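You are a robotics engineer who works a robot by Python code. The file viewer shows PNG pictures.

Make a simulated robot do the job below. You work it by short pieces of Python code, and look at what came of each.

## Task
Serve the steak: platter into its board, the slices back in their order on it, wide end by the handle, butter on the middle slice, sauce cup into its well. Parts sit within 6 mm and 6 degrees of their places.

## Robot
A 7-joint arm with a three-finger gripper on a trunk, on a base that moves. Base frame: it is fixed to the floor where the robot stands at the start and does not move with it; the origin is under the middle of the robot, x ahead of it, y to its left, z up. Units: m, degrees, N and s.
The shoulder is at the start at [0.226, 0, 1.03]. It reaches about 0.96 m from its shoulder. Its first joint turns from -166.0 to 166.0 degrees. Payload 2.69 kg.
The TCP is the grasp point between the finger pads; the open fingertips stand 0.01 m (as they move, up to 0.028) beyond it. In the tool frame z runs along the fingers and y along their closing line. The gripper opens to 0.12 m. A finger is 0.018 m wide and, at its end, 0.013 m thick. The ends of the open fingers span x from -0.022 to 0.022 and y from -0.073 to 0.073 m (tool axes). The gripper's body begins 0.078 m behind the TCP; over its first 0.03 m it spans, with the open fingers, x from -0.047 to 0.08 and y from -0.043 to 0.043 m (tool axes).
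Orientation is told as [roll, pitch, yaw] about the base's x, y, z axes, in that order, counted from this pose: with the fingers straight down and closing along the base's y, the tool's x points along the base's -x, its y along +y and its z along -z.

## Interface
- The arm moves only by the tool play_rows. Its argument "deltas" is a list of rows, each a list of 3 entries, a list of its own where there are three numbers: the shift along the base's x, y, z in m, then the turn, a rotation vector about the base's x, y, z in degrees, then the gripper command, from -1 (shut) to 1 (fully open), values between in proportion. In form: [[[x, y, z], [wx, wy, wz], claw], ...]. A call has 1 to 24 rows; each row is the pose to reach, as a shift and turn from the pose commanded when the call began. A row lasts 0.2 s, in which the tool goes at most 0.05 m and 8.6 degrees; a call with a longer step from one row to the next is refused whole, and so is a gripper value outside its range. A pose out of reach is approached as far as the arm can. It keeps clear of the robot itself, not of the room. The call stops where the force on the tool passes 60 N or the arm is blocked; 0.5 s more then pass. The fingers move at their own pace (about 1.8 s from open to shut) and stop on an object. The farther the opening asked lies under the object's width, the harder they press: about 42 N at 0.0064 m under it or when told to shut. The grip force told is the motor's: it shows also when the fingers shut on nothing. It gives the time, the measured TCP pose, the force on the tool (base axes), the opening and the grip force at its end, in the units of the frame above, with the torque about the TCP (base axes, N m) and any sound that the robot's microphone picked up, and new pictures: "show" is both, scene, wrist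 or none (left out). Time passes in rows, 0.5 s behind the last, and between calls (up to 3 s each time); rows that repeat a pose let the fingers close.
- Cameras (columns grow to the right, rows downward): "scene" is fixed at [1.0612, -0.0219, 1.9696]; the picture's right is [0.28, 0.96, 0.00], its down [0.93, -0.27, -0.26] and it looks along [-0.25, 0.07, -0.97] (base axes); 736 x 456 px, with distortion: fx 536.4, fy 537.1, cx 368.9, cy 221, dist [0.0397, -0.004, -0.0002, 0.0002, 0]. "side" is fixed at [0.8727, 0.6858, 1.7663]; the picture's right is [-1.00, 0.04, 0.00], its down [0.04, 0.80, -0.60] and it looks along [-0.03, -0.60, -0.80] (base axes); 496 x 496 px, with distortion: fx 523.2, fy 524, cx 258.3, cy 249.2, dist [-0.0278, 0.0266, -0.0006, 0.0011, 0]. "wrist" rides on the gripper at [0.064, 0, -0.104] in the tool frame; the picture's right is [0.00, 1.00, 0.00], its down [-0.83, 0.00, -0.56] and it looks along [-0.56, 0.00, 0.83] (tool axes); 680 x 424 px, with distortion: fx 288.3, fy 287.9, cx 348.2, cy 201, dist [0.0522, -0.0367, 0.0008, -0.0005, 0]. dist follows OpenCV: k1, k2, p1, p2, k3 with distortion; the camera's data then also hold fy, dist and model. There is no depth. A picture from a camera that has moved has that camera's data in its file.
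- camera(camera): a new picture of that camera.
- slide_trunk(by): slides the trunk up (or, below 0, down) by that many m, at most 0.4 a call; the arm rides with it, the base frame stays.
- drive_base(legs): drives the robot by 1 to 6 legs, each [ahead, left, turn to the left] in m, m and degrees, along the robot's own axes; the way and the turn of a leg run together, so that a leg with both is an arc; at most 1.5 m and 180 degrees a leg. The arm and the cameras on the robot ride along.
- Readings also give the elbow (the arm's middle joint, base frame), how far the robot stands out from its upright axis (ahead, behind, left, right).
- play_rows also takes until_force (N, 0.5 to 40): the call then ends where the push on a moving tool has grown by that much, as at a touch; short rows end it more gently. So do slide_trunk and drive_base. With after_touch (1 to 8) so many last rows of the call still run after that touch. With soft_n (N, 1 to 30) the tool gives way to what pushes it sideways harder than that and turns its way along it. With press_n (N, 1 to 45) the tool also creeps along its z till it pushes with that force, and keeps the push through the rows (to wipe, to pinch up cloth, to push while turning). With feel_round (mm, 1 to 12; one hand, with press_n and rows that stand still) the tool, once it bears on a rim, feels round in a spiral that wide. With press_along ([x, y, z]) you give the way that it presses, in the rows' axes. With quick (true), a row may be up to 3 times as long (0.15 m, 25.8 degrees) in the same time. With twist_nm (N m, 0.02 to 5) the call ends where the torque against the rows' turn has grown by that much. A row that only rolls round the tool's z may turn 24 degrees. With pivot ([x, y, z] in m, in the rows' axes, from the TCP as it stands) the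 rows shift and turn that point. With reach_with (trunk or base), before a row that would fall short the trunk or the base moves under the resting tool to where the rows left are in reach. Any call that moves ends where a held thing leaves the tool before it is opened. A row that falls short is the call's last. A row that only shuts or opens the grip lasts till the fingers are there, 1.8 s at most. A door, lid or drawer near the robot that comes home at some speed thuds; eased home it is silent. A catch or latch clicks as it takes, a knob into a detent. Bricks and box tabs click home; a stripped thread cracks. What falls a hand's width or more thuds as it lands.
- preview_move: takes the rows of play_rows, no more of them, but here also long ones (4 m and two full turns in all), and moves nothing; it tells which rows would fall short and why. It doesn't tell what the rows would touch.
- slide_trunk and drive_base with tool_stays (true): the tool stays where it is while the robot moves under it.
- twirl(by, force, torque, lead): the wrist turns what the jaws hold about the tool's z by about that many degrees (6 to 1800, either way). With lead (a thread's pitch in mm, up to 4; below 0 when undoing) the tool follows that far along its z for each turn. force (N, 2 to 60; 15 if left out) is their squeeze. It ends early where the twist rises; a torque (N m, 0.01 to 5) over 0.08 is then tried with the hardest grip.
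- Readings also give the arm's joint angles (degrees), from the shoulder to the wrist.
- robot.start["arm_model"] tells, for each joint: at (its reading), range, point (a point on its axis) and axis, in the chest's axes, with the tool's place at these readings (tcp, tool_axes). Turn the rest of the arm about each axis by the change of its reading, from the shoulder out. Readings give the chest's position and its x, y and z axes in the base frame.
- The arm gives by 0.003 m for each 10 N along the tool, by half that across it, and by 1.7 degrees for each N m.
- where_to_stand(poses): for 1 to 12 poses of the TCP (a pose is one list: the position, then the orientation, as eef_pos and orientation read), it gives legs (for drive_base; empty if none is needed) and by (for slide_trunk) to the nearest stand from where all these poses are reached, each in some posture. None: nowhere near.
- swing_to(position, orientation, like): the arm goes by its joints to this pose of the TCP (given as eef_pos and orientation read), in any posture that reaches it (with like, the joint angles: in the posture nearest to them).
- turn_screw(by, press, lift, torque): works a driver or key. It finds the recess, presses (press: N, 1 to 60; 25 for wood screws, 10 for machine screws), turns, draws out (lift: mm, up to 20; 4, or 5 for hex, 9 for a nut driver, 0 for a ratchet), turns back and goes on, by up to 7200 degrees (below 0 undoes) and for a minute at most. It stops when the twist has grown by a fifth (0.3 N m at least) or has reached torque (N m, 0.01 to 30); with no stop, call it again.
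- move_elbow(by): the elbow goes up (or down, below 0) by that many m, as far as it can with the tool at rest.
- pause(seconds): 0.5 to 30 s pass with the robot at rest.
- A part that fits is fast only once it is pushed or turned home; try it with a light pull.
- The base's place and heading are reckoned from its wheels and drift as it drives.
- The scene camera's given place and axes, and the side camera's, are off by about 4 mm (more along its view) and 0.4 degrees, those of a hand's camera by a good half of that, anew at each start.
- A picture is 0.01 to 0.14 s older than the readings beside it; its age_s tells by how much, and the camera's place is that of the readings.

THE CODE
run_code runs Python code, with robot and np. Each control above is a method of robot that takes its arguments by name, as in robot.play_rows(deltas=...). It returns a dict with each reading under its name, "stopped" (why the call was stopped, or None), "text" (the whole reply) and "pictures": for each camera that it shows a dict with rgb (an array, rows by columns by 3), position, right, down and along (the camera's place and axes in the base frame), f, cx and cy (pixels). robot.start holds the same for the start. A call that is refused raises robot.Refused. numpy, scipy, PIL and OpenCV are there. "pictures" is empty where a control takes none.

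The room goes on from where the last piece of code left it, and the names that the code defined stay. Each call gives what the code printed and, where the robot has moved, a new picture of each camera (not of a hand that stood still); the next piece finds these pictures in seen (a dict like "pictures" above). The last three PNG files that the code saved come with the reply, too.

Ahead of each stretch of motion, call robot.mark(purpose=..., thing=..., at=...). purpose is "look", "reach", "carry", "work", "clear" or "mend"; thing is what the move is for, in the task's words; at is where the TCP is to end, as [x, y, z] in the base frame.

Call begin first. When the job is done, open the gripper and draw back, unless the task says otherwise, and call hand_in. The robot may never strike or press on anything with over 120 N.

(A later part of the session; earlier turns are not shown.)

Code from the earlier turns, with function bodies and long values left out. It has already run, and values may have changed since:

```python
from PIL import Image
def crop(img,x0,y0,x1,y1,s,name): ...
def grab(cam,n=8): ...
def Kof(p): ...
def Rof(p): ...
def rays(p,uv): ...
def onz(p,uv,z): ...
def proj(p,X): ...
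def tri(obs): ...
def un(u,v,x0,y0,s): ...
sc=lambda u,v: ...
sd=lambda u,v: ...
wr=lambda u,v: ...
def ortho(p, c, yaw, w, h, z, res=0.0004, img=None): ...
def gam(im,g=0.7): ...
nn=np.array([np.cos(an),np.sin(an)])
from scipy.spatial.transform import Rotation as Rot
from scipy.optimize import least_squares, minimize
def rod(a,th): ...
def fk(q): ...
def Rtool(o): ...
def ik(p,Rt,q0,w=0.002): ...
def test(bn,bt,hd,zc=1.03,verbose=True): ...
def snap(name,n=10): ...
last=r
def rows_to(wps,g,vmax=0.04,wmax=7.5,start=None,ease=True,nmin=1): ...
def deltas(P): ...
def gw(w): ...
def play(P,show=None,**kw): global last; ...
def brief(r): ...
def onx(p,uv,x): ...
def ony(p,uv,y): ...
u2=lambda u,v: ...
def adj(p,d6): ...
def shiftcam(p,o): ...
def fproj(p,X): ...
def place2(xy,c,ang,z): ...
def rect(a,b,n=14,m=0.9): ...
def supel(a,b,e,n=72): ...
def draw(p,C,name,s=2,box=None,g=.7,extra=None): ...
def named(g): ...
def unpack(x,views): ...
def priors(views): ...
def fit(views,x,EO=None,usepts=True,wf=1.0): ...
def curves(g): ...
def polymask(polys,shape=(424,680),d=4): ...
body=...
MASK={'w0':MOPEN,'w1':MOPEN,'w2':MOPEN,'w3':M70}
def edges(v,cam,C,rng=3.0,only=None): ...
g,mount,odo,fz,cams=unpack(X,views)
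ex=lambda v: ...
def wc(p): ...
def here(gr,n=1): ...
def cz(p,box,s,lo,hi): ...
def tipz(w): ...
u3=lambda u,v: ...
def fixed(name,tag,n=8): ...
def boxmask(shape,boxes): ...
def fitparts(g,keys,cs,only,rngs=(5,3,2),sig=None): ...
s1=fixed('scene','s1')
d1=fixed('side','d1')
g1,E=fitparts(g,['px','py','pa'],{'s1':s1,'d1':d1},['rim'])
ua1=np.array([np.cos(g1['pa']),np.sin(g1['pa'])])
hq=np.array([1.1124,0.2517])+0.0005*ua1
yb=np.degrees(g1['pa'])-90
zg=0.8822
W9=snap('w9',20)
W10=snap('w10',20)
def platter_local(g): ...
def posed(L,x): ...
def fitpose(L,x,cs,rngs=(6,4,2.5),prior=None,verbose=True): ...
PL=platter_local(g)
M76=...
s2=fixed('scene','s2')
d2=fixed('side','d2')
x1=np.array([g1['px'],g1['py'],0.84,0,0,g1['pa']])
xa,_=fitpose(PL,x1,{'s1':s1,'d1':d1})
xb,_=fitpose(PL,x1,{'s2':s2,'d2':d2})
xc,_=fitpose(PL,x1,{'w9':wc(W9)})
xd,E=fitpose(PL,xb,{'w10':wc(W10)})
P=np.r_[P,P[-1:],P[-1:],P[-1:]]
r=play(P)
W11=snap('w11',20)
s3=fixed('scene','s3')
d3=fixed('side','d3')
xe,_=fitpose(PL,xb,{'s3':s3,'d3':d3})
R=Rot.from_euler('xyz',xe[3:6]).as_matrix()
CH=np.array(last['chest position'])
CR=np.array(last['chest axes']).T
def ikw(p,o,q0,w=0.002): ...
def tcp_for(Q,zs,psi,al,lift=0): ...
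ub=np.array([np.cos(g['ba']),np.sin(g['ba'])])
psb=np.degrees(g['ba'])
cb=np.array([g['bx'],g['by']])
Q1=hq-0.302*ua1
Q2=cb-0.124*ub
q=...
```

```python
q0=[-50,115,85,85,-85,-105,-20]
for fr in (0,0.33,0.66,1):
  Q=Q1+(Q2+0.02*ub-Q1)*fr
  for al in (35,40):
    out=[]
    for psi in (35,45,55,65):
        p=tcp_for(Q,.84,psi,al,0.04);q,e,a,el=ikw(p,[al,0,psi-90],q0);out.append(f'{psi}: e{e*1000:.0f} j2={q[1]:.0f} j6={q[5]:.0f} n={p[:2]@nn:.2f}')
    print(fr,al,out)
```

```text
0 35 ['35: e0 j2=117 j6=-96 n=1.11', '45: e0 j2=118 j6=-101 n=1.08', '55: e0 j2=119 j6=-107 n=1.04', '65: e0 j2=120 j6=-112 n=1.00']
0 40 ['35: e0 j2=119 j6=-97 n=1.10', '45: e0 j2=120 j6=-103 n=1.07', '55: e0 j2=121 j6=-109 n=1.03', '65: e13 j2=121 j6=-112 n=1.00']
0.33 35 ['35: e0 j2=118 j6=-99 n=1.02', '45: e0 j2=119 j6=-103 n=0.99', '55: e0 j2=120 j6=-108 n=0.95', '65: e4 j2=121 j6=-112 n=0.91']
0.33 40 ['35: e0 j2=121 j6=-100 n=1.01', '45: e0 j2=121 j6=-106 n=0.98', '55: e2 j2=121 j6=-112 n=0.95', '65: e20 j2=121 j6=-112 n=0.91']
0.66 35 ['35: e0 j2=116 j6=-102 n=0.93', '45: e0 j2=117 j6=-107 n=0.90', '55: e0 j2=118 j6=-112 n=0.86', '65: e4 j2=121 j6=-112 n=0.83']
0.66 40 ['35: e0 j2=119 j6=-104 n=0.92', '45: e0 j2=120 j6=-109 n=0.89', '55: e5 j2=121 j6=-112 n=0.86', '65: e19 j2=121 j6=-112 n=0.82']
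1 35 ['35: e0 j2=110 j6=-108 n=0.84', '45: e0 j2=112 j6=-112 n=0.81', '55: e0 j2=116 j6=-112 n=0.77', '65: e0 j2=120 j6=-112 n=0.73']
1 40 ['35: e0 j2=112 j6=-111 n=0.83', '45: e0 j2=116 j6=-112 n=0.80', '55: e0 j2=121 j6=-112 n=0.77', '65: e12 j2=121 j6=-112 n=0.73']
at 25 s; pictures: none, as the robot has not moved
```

```python
robot.mark(purpose='mend',thing='platter',at=[float(hq[0]),float(hq[1]),0.8817])
zg=0.8817
P=rows_to([([*hq,zg+0.0005],[0,0,yb])],-1,vmax=0.005)
P=np.r_[P,[[*hq,zg+0.0005,0,0,yb,gw(0.0805)]],[[*hq,zg,0,0,yb,gw(0.0805)]],[[*hq,zg,0,0,yb,-1]]]
r=play(P);brief(r)
W12=snap('w12',20);MASK['w12']=M76
Image.fromarray(np.vstack([cz(W9,(180,110,520,210),4,15,100),cz(W12,(180,110,520,210),4,15,100)])).save('a.png')
s4=fixed('scene','s4');d4=fixed('side','d4');MASK['s4']=MASK['s1'];MASK['d4']=MASK['d1']
g2,E=fitparts(g1,['px','py','pa'],{'s4':s4,'d4':d4},['rim']);print(np.degrees(g2['pa']))
```

```text
t 27.4 pos [1.1129, 0.2526, 0.8815] ori [-0.1, 0.2, -19.6] F [0.7, -0.8, 2.8] T [0.0, 0.0, 0.03] w 0.076 gf 41.5 q [-61.7, 98.8, 87.9, 75.5, -98.2, -94.4, -12.5] elbow [0.7914, 0.4131, 1.0872] trunk [-0.607, 0.006] stop None
["joints allow a turn about the tool's z of: [180.0, -160.0]"]
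s4 rim 52 -0.09 0.4 | d4 rim 32 0.07 0.39 | {'px': 1.0536, 'py': 0.086, 'pa': 1.2276}
70.33478681144605
at 27 s; pictures: scene, wrist, side, a.png
```

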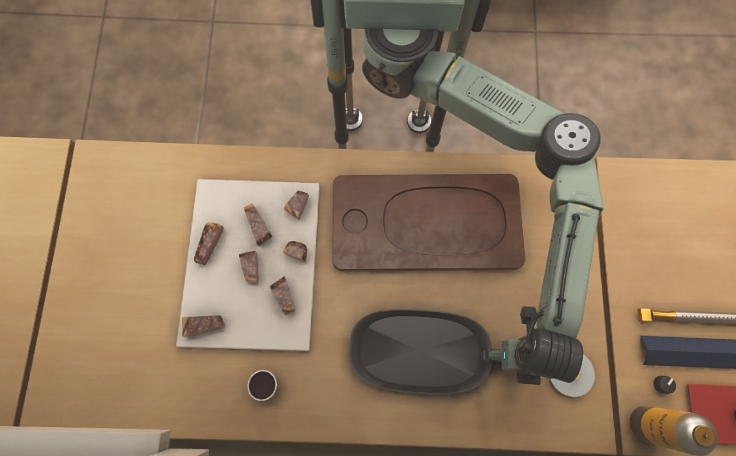

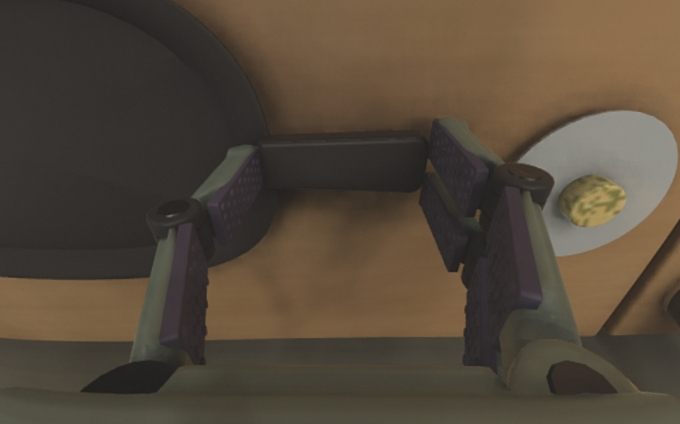

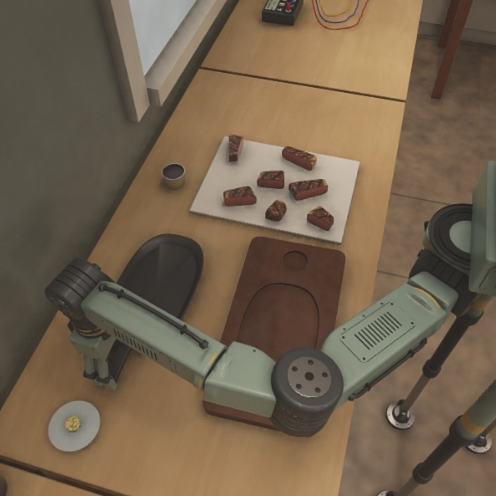

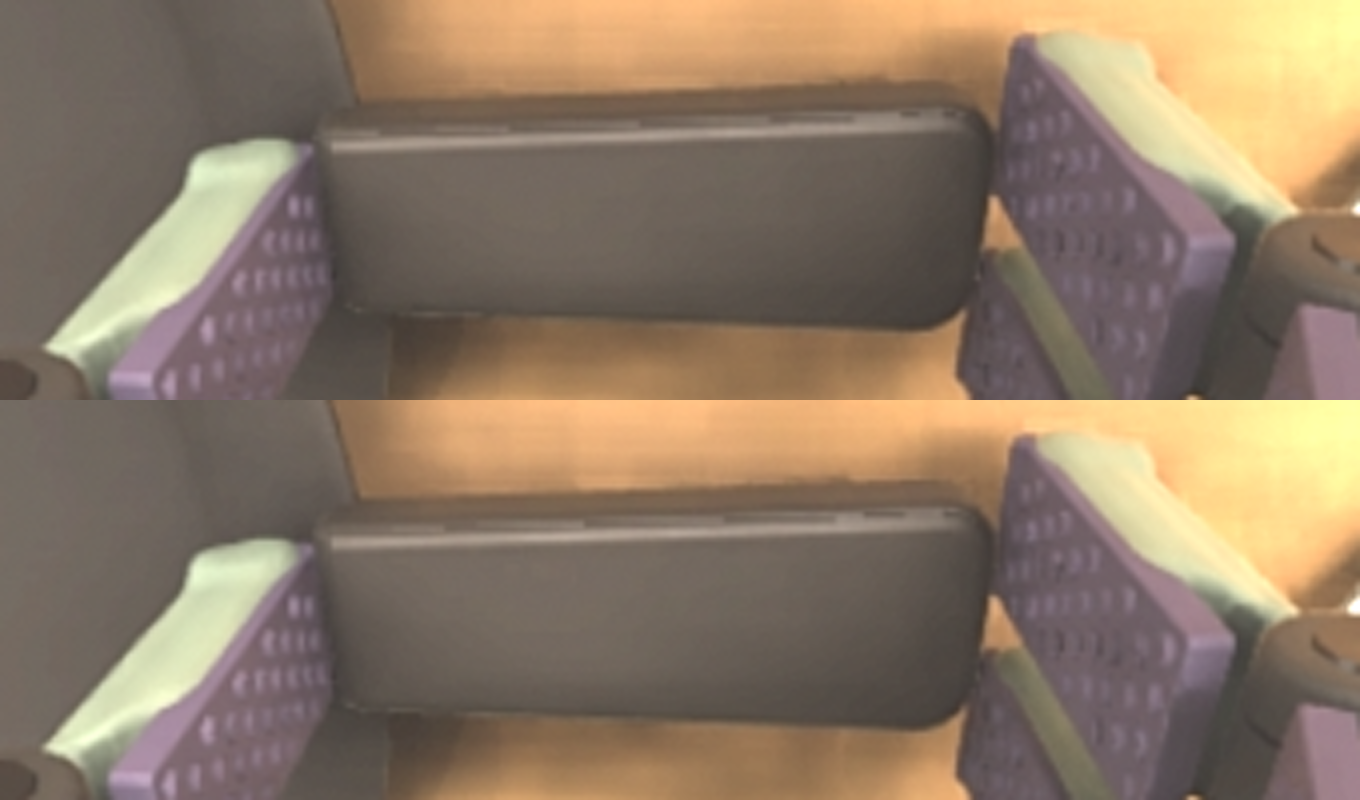

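```python
ps0=yb+90;u0=np.array([np.cos(np.radians(ps0)),np.sin(np.radians(ps0))]);Q1=hq-0.302*u0
sm=lambda x:(lambda y:y*y*(3-2*y))(np.clip(x,0,1))
def prow(Q,zs,psi,al,lift): return np.r_[tcp_for(Q,zs,psi,al,lift),al,0,psi-90,-1]
PSC=50.;ALC=40.
n=17;PA=[]
for i in range(1,n+1):
    al=ALC*sm(i/14);psi=ps0+(PSC-ps0)*sm((i-2.5)/12);lift=0.001*sm(i/3)+0.022*sm((i-11.5)/5.5)
    PA.append(prow(Q1,0.84,psi,al,lift))
PA=np.array(PA);print(PA[:,:6]);print(np.linalg.norm(np.diff(PA[:,:3],axis=0),axis=1).max())
QL=Q2+0.022*ub
PB=np.array([prow(Q1+(QL-Q1)*f,0.84,PSC,ALC,0.042) for f in (0.1,0.3,0.5,0.75,1)]+[prow(QL,0.8525,PSC,ALC,0),prow(Q2,0.8525,psb,10,0)])
print(robot.preview_move(deltas=deltas(np.r_[PA,PB]))['text'])
```

```text
[[  1.1124   0.2518   0.885    0.5831   0.     -19.3785]
 [  1.112    0.2504   0.8941   2.2157   0.     -19.3785]
 [  1.1116   0.2478   0.9074   4.723    0.     -19.4829]
 [  1.114    0.2425   0.924    7.93     0.     -20.2646]
 [  1.1186   0.2343   0.9429  11.6618   0.     -21.6906]
 [  1.1243   0.2232   0.9631  15.7434   0.     -23.6179]
 [  1.1301   0.2097   0.9835  20.       0.     -25.9033]
 [  1.1352   0.1944   1.0031  24.2566   0.     -28.4034]
 [  1.139    0.1782   1.0211  28.3382   0.     -30.9751]
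 [  1.1413   0.1623   1.0367  32.07     0.     -33.4752]
 [  1.1424   0.1478   1.0508  35.277    0.     -35.7605]
 [  1.1427   0.1359   1.0619  37.7843   0.     -37.6878]
 [  1.1428   0.1278   1.072   39.4169   0.     -39.1139]
 [  1.1436   0.1242   1.0799  40.       0.     -39.8956]
 [  1.1438   0.124    1.0857  40.       0.     -40.    ]
 [  1.1438   0.124    1.0904  40.       0.     -40.    ]
 [  1.1438   0.124    1.0923  40.       0.     -40.    ]]
0.025401123319102645
would fall short: row 22, 23, 24 (row 22: the arm would meet the robot's body; short by 0.065 m and 0.0 degrees; another posture of the arm reaches the last pose; with reach_with the robot looks for a place from which the rows are in reach)
at 27 s; pictures: scene, wrist, side
```

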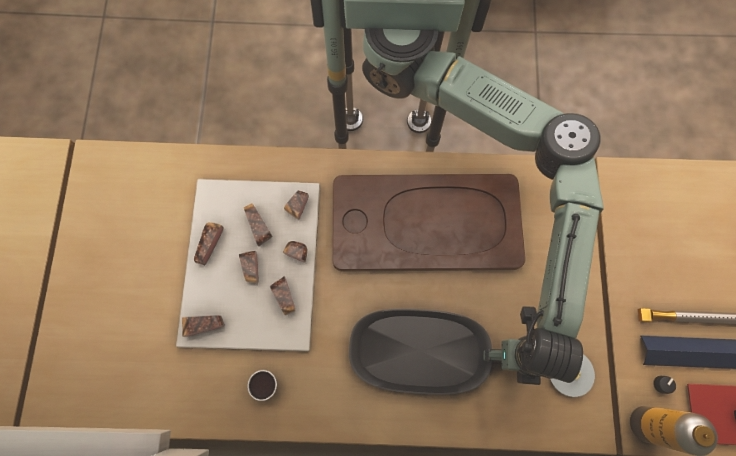

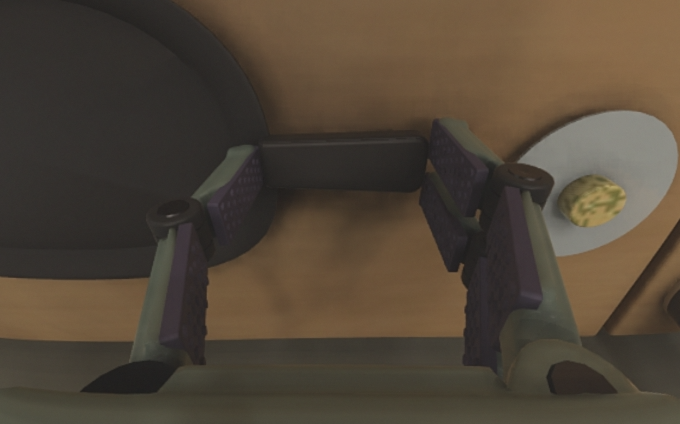

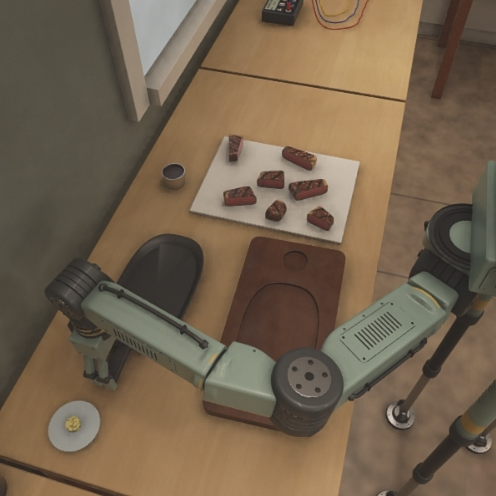

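```python
def pv(P): return robot.preview_move(deltas=deltas(np.array(P)))['text'][:230]
PAs=PA[[2,5,8,11,16]]
for ps in (40,30,20):
  for al in (40,35):
    PB=[prow(Q1+(QL-Q1)*f,0.84,PSC+(ps-PSC)*f,40+(al-40)*f,0.042) for f in (0.25,0.5,0.75,1)]+[prow(QL,0.8525,ps,al,0)]+[prow(QL,0.8525,ps+(psb-ps)*f,al*(1-f),0) for f in (.25,.5,.75,1)]
    print(ps,al,pv(np.r_[PAs,PB]))
print('level',pv([[*hq,0.92,0,0,yb,-1],prow(Q2,0.8525,psb,0,0.02),prow(Q2,0.8525,psb,0,0)]))
for y in (-106,74):
    print('slices',y,pv([[1.0,0.2,0.93,0,0,y/2,-1]]+[[*(cb+s*ub),z,0,0,y,0] for s,z in [(0.09,0.93),(0.09,0.885),(0.0,0.93),(0,0.885),(-0.09,0.93),(-0.09,0.885),(-0.19,0.93)]]))
```

```text
40 40 every row is in reach
40 35 every row is in reach
30 40 every row is in reach
30 35 every row is in reach
20 40 every row is in reach
20 35 every row is in reach
level every row is in reach
slices -106 every row is in reach
slices 74 every row is in reach
at 27 s; pictures: scene, wrist, side
```

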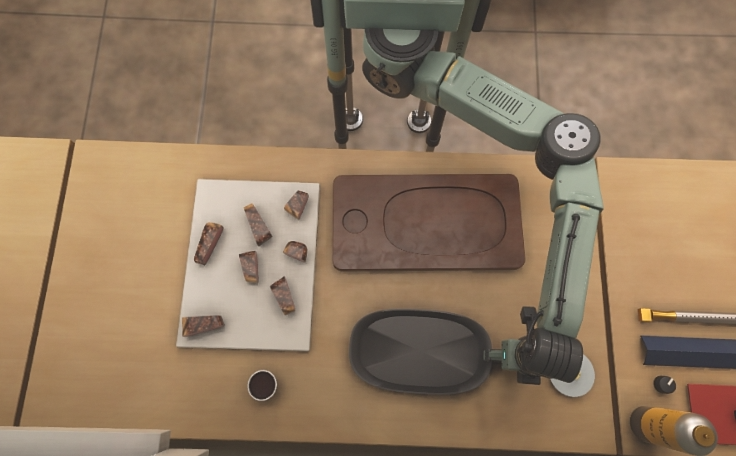

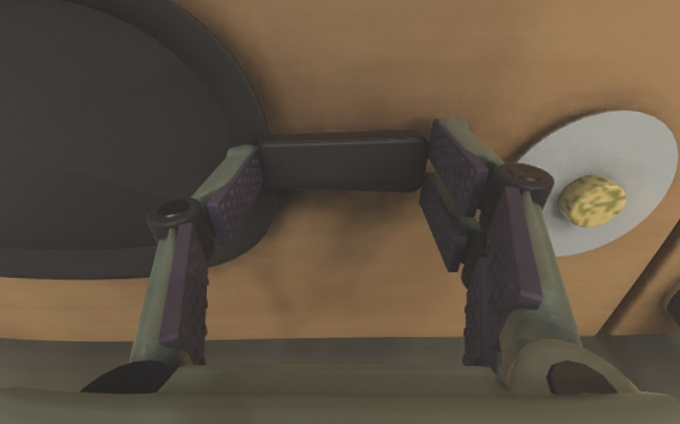

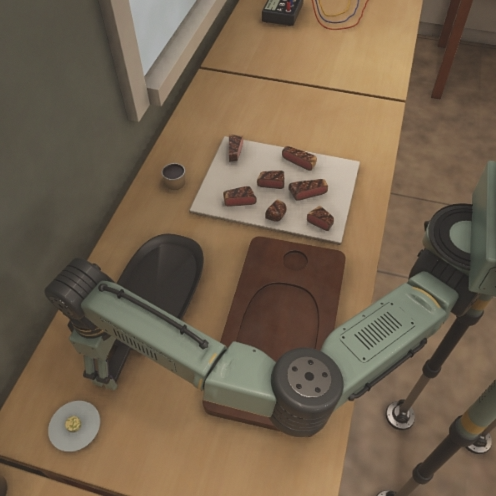

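```python
robot.mark(purpose='carry',thing='platter',at=[0.8557,0.3879,0.894])
r=play(np.r_[PA,PA[-1:]]);brief(r)
W13=snap('w13',12)
Image.fromarray(np.vstack([cz(W12,(180,110,520,210),4,15,100),cz(W13,(180,110,520,210),4,15,140)])).save('a.png')
```

```text
t 31.1 pos [1.1438, 0.1233, 1.0915] ori [40.3, 0.2, -40.1] F [1.0, -0.4, -9.2] T [0.71, -0.63, 0.02] w 0.076 gf 41.9 q [-39.9, 120.1, 90.7, 74.4, -79.0, -104.6, -6.0] elbow [0.8138, 0.2766, 1.2109] trunk [-0.607, 0.006] stop None
["joints allow a turn about the tool's z of: [170.0, -170.0]"]
at 31 s; pictures: scene, wrist, side, a.png
```

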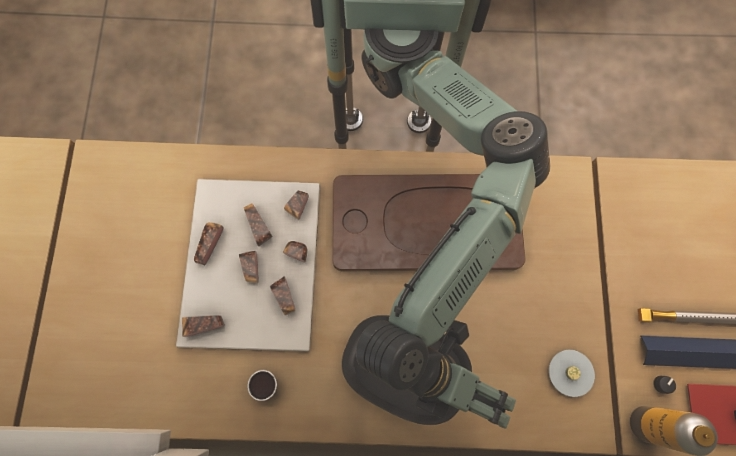

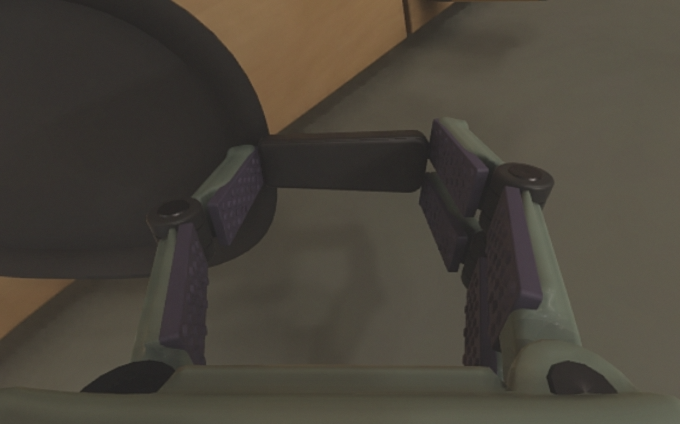

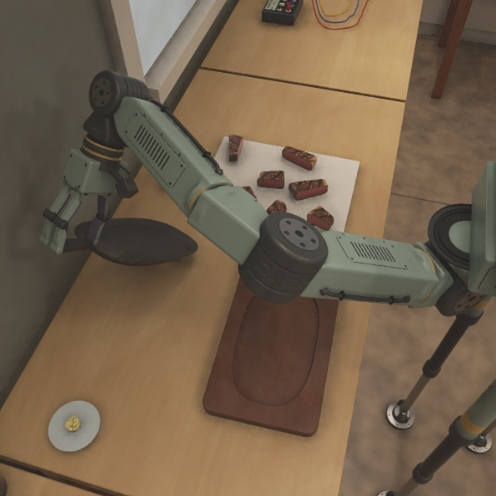

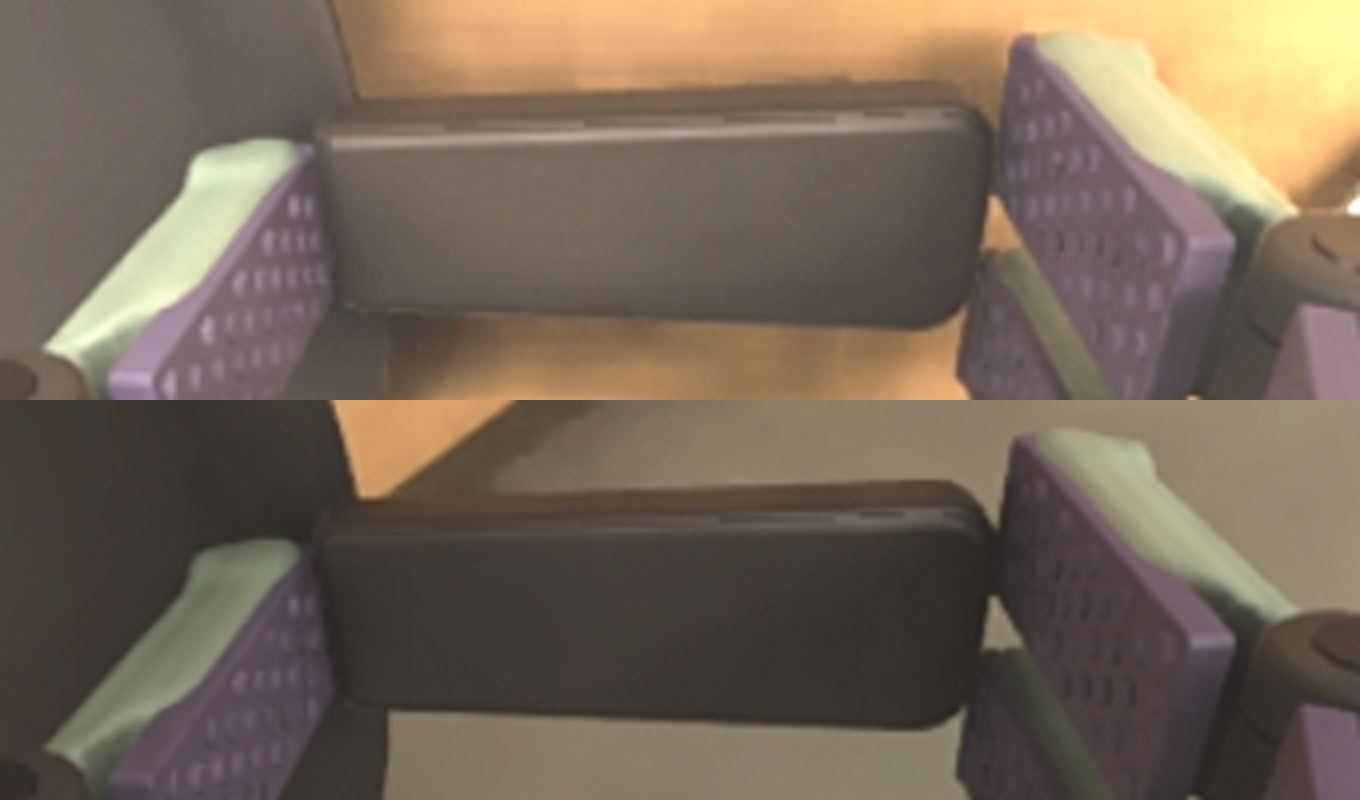

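```python
def plat_pose(row):
    al=row[3];psi=row[5]+90
    R=Rot.from_euler('xyz',[0,-al,psi],degrees=True).as_matrix()
    return row[:3]-R@np.array([0.178,0,0.0417]),R
PS=[]
for f in np.linspace(0,1,7):
    P,_=supel(0.124+0.02*f,0.0705+0.0128*f,2.77,120);PS.append(np.c_[P,np.full(120,0.0125*f)])
PS=np.concatenate(PS)
vb=np.array([-ub[1],ub[0]])
def ground(XY):
    d=XY-cb;u=d@ub;v=d@vb
    z=np.full(len(u),0.84);z[(np.abs(u+0.0377)<0.2035)&(np.abs(v)<0.106)]=0.859
    z[(np.abs(u/0.1315)**2.8+np.abs(v/0.0765)**2.8)<1]=0.8525
    return z
def clear(row):
    o,R=plat_pose(row);X=PS@R.T+o;z=ground(X[:,:2]);d=X[:,2]-z
    top=d[z>0.858];return d.min(),(top.min() if len(top) else 1)
s5=fixed('scene','s5');d5=fixed('side','d5')
o,R=plat_pose(np.r_[last['eef_pos'],last['orientation']]);x=np.r_[o,Rot.from_matrix(R).as_euler('xyz')];print(o,clear(np.r_[last['eef_pos'],last['orientation']]))
C_={'p':PS[-120:]@R.T+o,'b':PS[:120]@R.T+o}
Image.fromarray(np.hstack([draw(s5,C_,None,5,(325,300,485,440)),draw(d5,C_,None,5,(55,170,215,310))])).save('a.png')
QL=Q2+0.04*ub;PSL=36.
n=14;PB=[]
for i in range(1,n+1):
    f=sm((i-0.5)/11.5);lift=0.023+0.013*sm(i/3)-0.0205*sm((i-10)/4)
    PB.append(prow(Q1+(QL-Q1)*f,0.84,PSC+(PSL-PSC)*f,ALC,lift))
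PB=np.array(PB);print(np.round([clear(k) for k in PB],4).T,np.linalg.norm(np.diff(PB[:,:3],axis=0),axis=1).max())
n=10;PC=[]
for i in range(1,n+1):
    f=sm(i/n);al=40-31*f;psi=PSL+(psb-PSL)*f;Q=QL+(Q2+0.002*ub-QL)*f**1.5
    PC.append(prow(Q,0.8525,psi,al,0.003*(1-sm(i/2))))
PC=np.array(PC);print(np.round([clear(k) for k in PC],4).T,np.linalg.norm(np.diff(PC[:,:3],axis=0),axis=1).max())
print(pv(np.r_[PB,PC]))
```

```text
[1.0737 0.0401 0.9446] (np.float64(0.020965171115474024), 1)
[[0.0264 0.0326 0.036  0.036  0.036  0.0188 0.017  0.017  0.0171 0.0197 0.0203 0.0133 0.0062 0.003 ]
 [1.     1.     1.     1.     1.     0.0188 0.017  0.017  0.0171 0.0197 0.0211 0.019  0.0119 0.0087]] 0.030301471604477097
[[ 0.0015  0.      0.      0.      0.     -0.0006 -0.0007 -0.0011 -0.002  -0.0019]
 [ 0.007   0.0049  0.0039  0.002   0.0001 -0.0006 -0.0007 -0.0011 -0.002  -0.0019]] 0.03285566593154852
every row is in reach
at 31 s; pictures: scene, wrist, side, a.png
```

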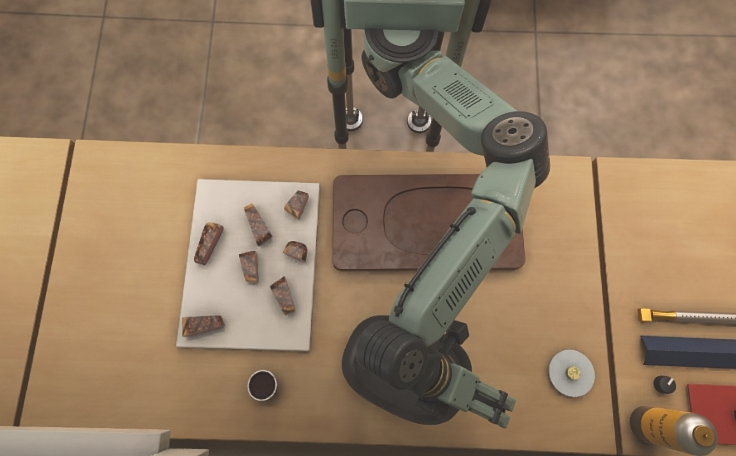

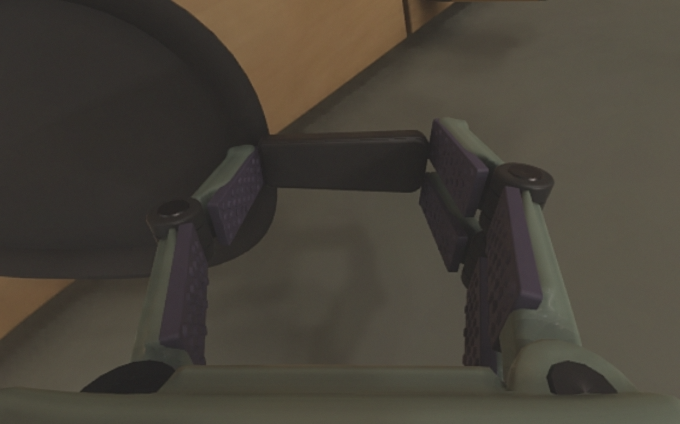

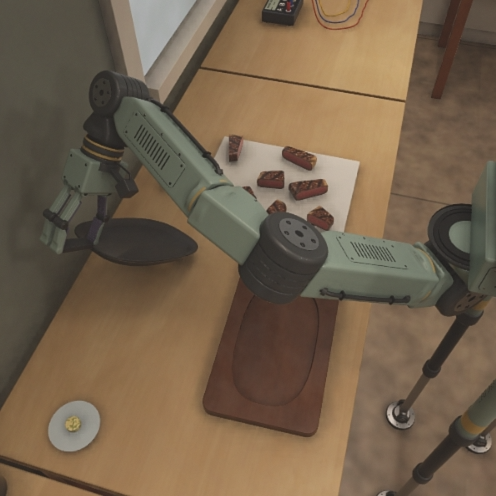

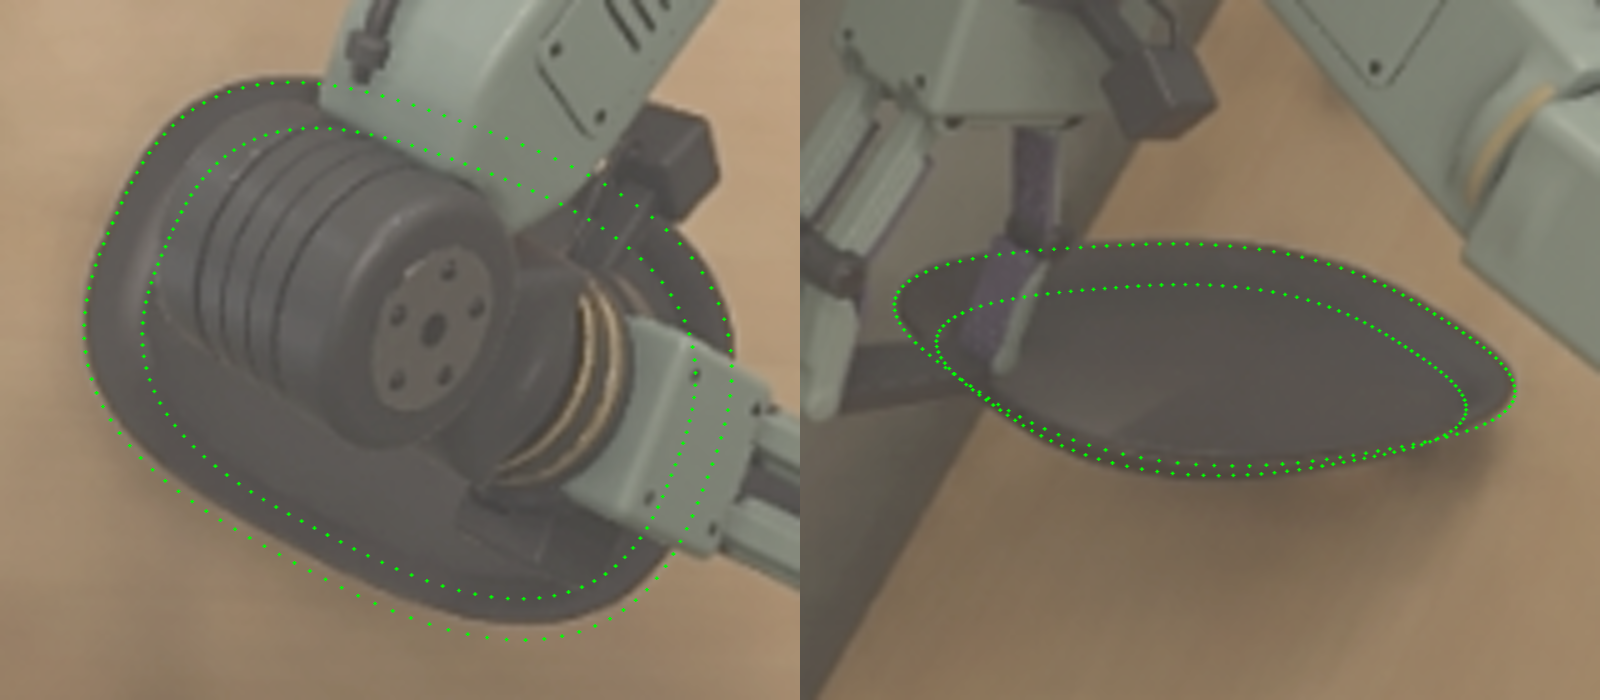

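```python
n=10;PC=[]
for i in range(1,n+1):
    f=sm(i/n);al=40-32*f;psi=PSL+(psb-PSL)*f;Q=QL+(Q2+0.008*ub-QL)*f**2.2
    PC.append(prow(Q,0.8525,psi,al,0.003*(1-sm(i/2))))
PC=np.array(PC);print(np.round([clear(k) for k in PC],4).T)
t_=pv(np.r_[PB,PC]);print(t_)
assert t_.startswith('every')
r=play(np.r_[PB,PC]);brief(r)
W14=snap('w14',12);s6=fixed('scene','s6');d6=fixed('side','d6')
o,R=plat_pose(np.r_[last['eef_pos'],last['orientation']]);C_={'p':PS[-120:]@R.T+o,'r':curves(g)['recess'][0]}
Image.fromarray(np.hstack([draw(s6,C_,None,4,(325,150,565,320)),draw(d6,C_,None,3.4,(190,240,360,440))])).save('a.png')
Image.fromarray(np.vstack([cz(W12,(180,110,520,210),4,15,100),cz(W14,(180,110,520,210),4,15,140)])).save('b.png')
```

```text
[[0.0015 0.     0.     0.     0.     0.     0.     0.     0.     0.    ]
 [0.007  0.0077 0.0064 0.0062 0.0064 0.005  0.0034 0.0018 0.0012 0.0015]]
every row is in reach
t 36.3 pos [0.857, 0.3865, 0.9338] ori [6.8, 0.8, -15.7] F [0.6, 2.0, -3.8] T [0.03, -0.17, 0.09] w 0.076 gf 40.8 q [-107.8, 102.6, 73.1, 122.9, -103.7, -100.0, -19.3] elbow [0.5422, 0.5416, 1.1126] trunk [-0.607, 0.006] stop None
["joints allow a turn about the tool's z of: [190.0, -100.0]"]
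at 36 s; pictures: scene, wrist, side, a.png, b.png
```

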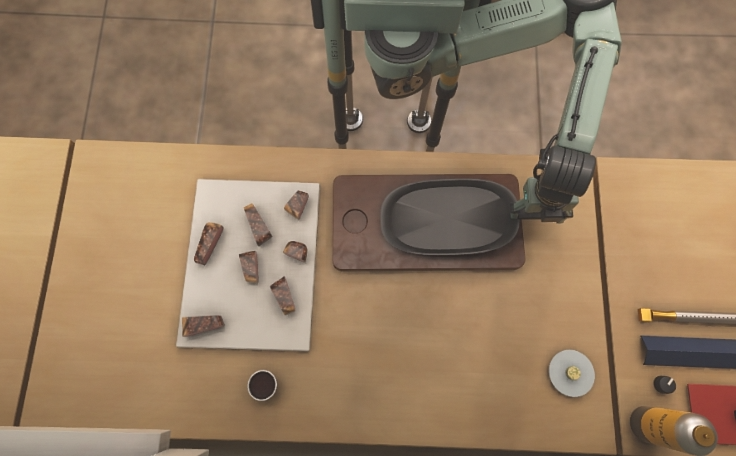

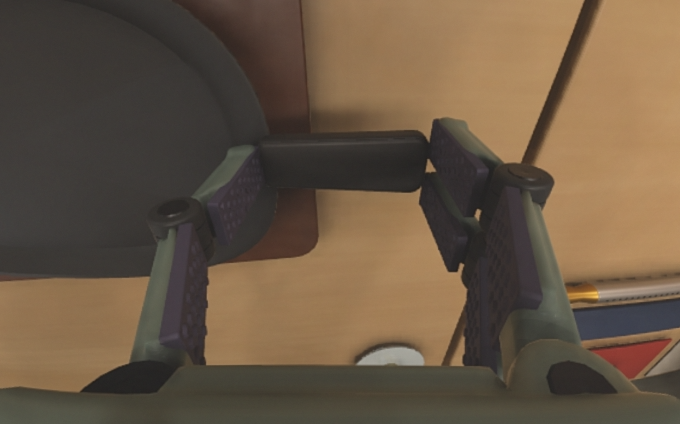

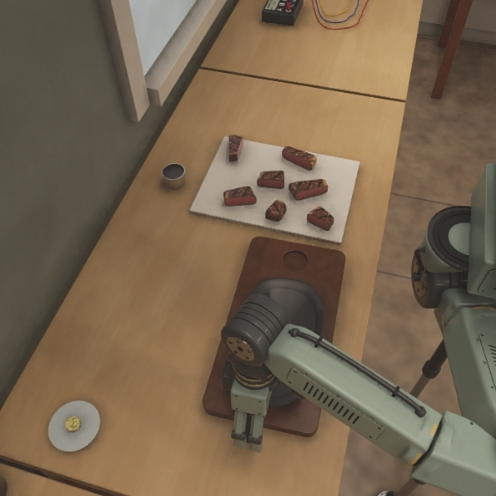

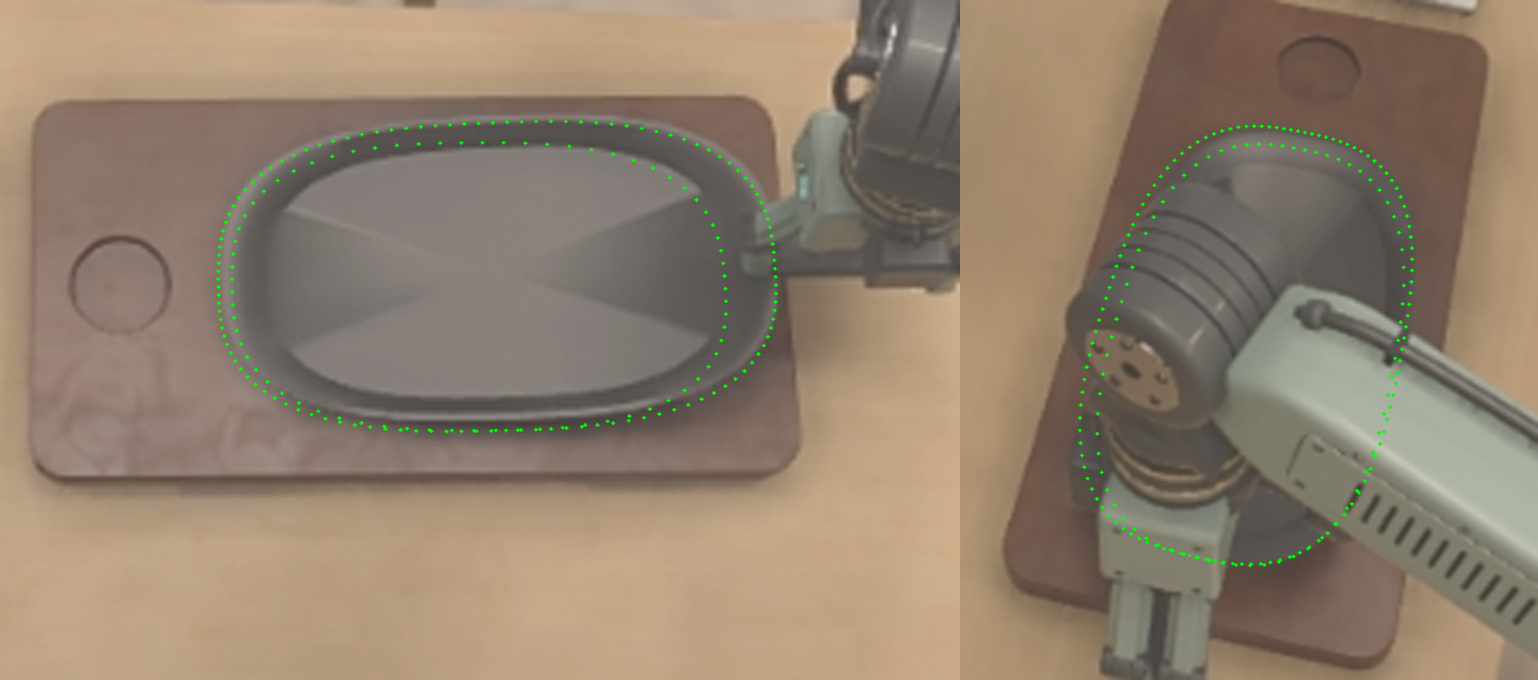

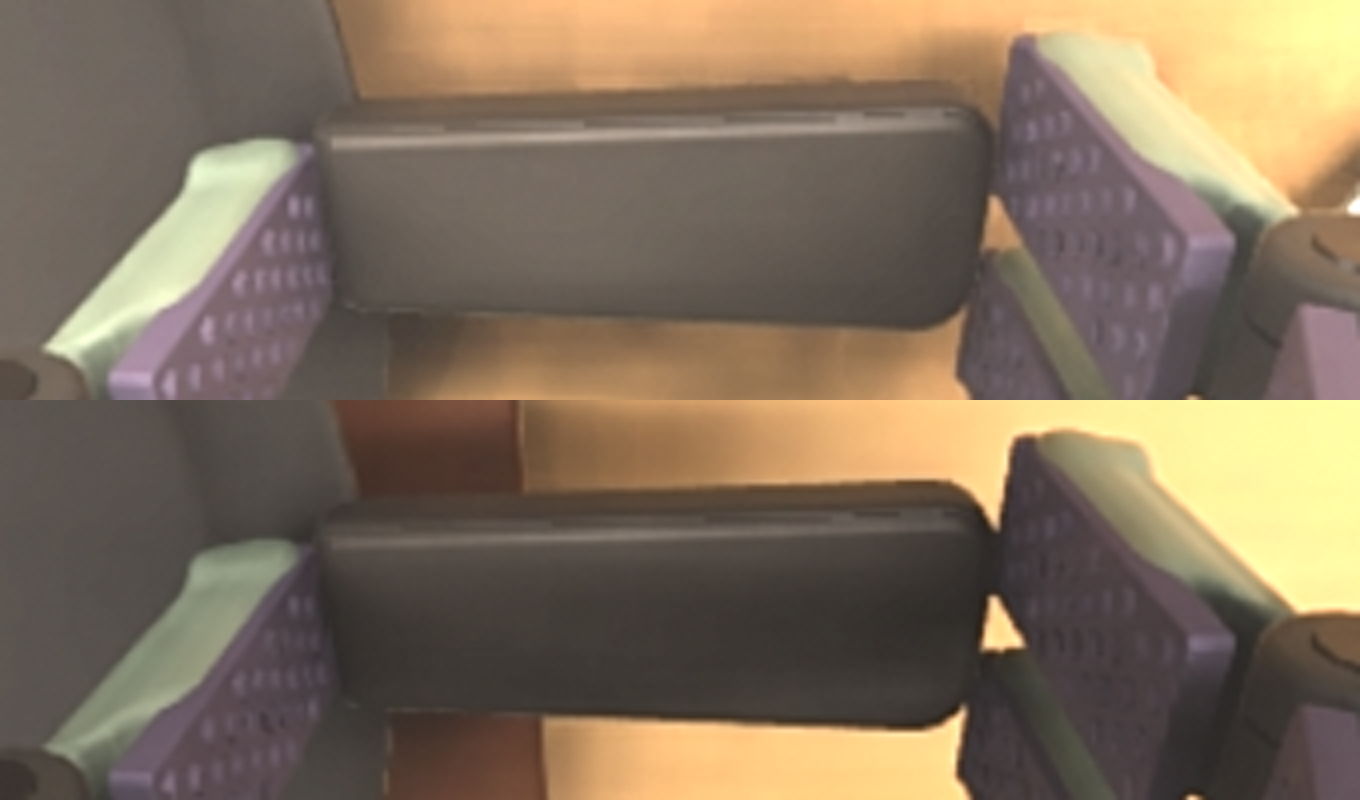

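```python
g.update(rB=0.0768,re=2.8)
c14=wc(W14);MASK['w14']=M76
MASK['s6']=boxmask((456,736),[(508,150,620,228)]);MASK['d6']=boxmask((496,496),[(215,290,290,455),(270,320,496,496)])
gb,E=fitparts(g,['bx','by','ba'],{'s6':s6,'d6':d6},['board'])
o,R=plat_pose(np.r_[last['eef_pos'],last['orientation']]);x=np.r_[o,Rot.from_matrix(R).as_euler('xyz')];print('kin',o,np.degrees(x[3:]))
xs,E=fitpose({'rim':PL['rim']},x,{'s6':s6,'d6':d6},prior=[.02,.02,.001,.003,.003,.1])
for nm,xx in (('kin',x),('cam',xs)):
    R=Rot.from_euler('xyz',xx[3:]).as_matrix();q=xx[:3]+R@[-0.124,0,0];h=xx[:3]+R@[0.178,0,0]
    print(nm,'far',(q[:2]-cb)@ub,(q[:2]-cb)@vb,q[2],'grip',(h[:2]-cb)@ub,(h[:2]-cb)@vb)
for uv in [(302,10),(307,80),(316,215),(318,235),(290,258),(240,263),(10,282)]:
    X_=onz(c14,uv,0.859);print(uv,(X_[:2]-cb)@ub,(X_[:2]-cb)@vb)
C_=curves(g);draw(c14,{'b':C_['board'],'r':posed(PL,x)['rim']},'a.png',g=.55)
```

```text
s6 board 48 -0.02 0.18 | d6 board 39 0.04 0.12 | {'bx': 0.8079, 'by': 0.2165, 'ba': 1.3016}
kin [0.8105 0.2211 0.8713] [ 0.  -6.8 74.3]
s6 rim 106 0.4 0.54 | d6 rim 47 -0.33 0.64 | [0.8046 0.2277 0.8565] [-6.0333  2.2796 78.3414]
kin far -0.11790833319873482 -0.0005848440763095292 0.856635339883394 grip 0.18196491849584495 -0.0017674118342477715
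cam far -0.11361034314086327 -0.00188227195000263 0.8614514032784244 grip 0.18748183779891248 0.01819754567666556
(302, 10) 0.16509585399900087 0.06032953258094673
(307, 80) 0.1650315733389243 0.02772948086562818
(316, 215) 0.1645604162767123 -0.0659644925974735
(318, 235) 0.1650272501154258 -0.08510955798922894
(290, 258) 0.141358713921749 -0.10667636598569755
(240, 263) 0.10234096407951072 -0.10744495583062334
(10, 282) -0.06439211773058573 -0.10812614829856046
at 36 s; pictures: a.png
```

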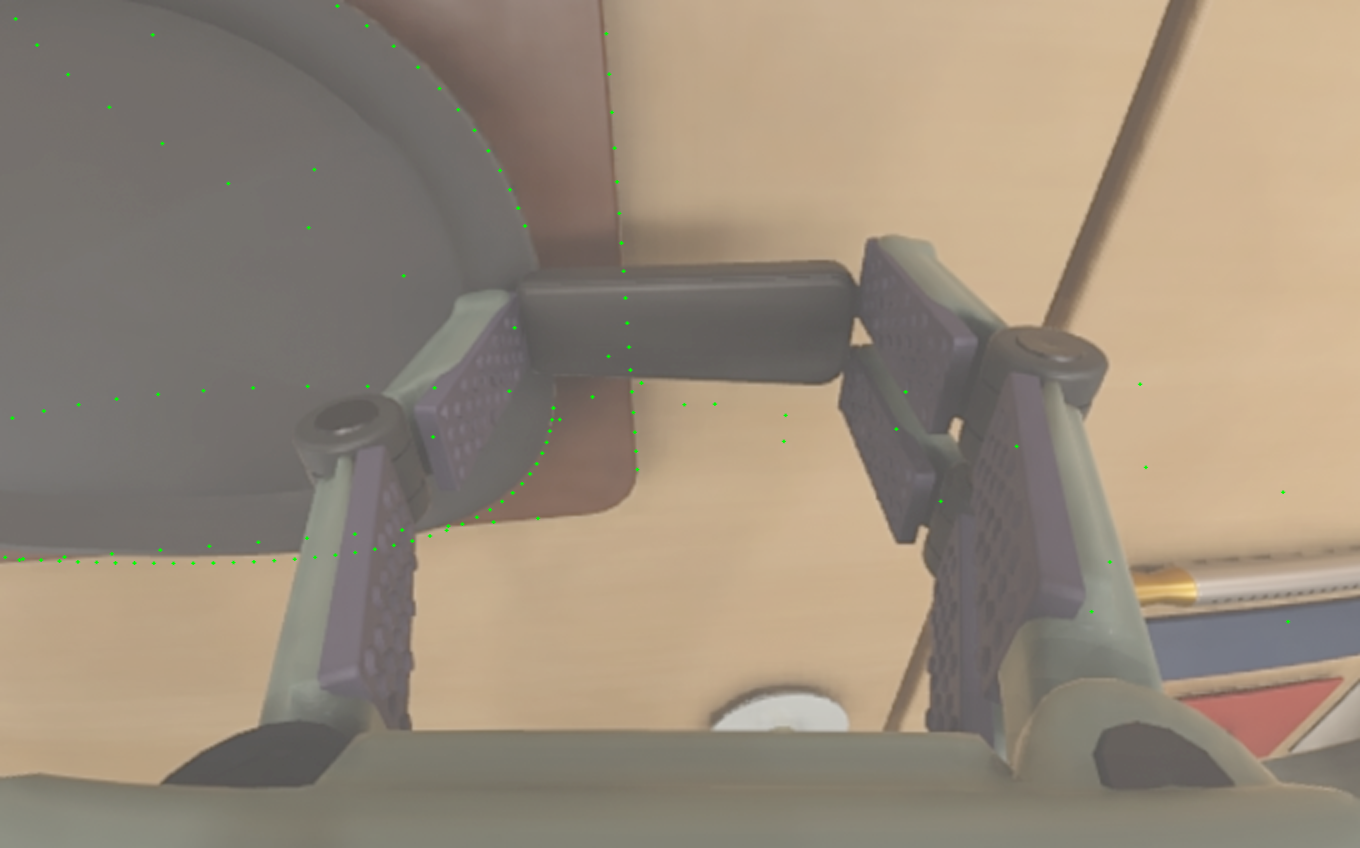

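```python
PD=np.array([prow(Q2+d*ub-0.0007*vb,0.8525,psb,al,l) for al,d,l in [(6.8,.007,0),(5,.005,0),(3.4,.003,0),(2.1,.001,0),(1.1,-.0003,0),(0.4,-.0008,0),(0.,-.0008,0)]])
print(np.round([clear(k) for k in PD],4).T)
r=play(np.r_[PD,PD[-1:],PD[-1:]]);brief(r)
W15=snap('w15',12);s7=fixed('scene','s7');d7=fixed('side','d7');c15=wc(W15)
xh=np.array([*cb,0.8525,0,0,g['ba']]);C_={'p':posed(PL,xh)['rim'],'b':curves(g)['board']}
Image.fromarray(np.hstack([draw(s7,C_,None,4,(325,150,565,320)),draw(d7,C_,None,3.4,(190,240,360,440))])).save('a.png')
draw(c15,C_,'b.png',g=.55)
```

```text
[[ 0.      0.     -0.0004 -0.0006 -0.0004 -0.0024 -0.0002]
 [ 0.0007  0.0006 -0.0004 -0.0006 -0.0004 -0.0024 -0.0002]]
t 38.1 pos [0.8572, 0.3867, 0.8975] ori [-0.5, 0.8, -15.8] F [-1.2, -1.0, 5.4] T [0.55, -0.25, -0.12] w 0.076 gf 41.3 q [-108.3, 96.9, 76.6, 121.1, -103.5, -98.5, -16.7] elbow [0.5389, 0.5454, 1.0785] trunk [-0.602, 0.011] stop None
['mean force: [-1.43, -0.5, 4.35]', "joints allow a turn about the tool's z of: [190.0, -130.0]"]
at 38 s; pictures: scene, wrist, side, a.png, b.png
```

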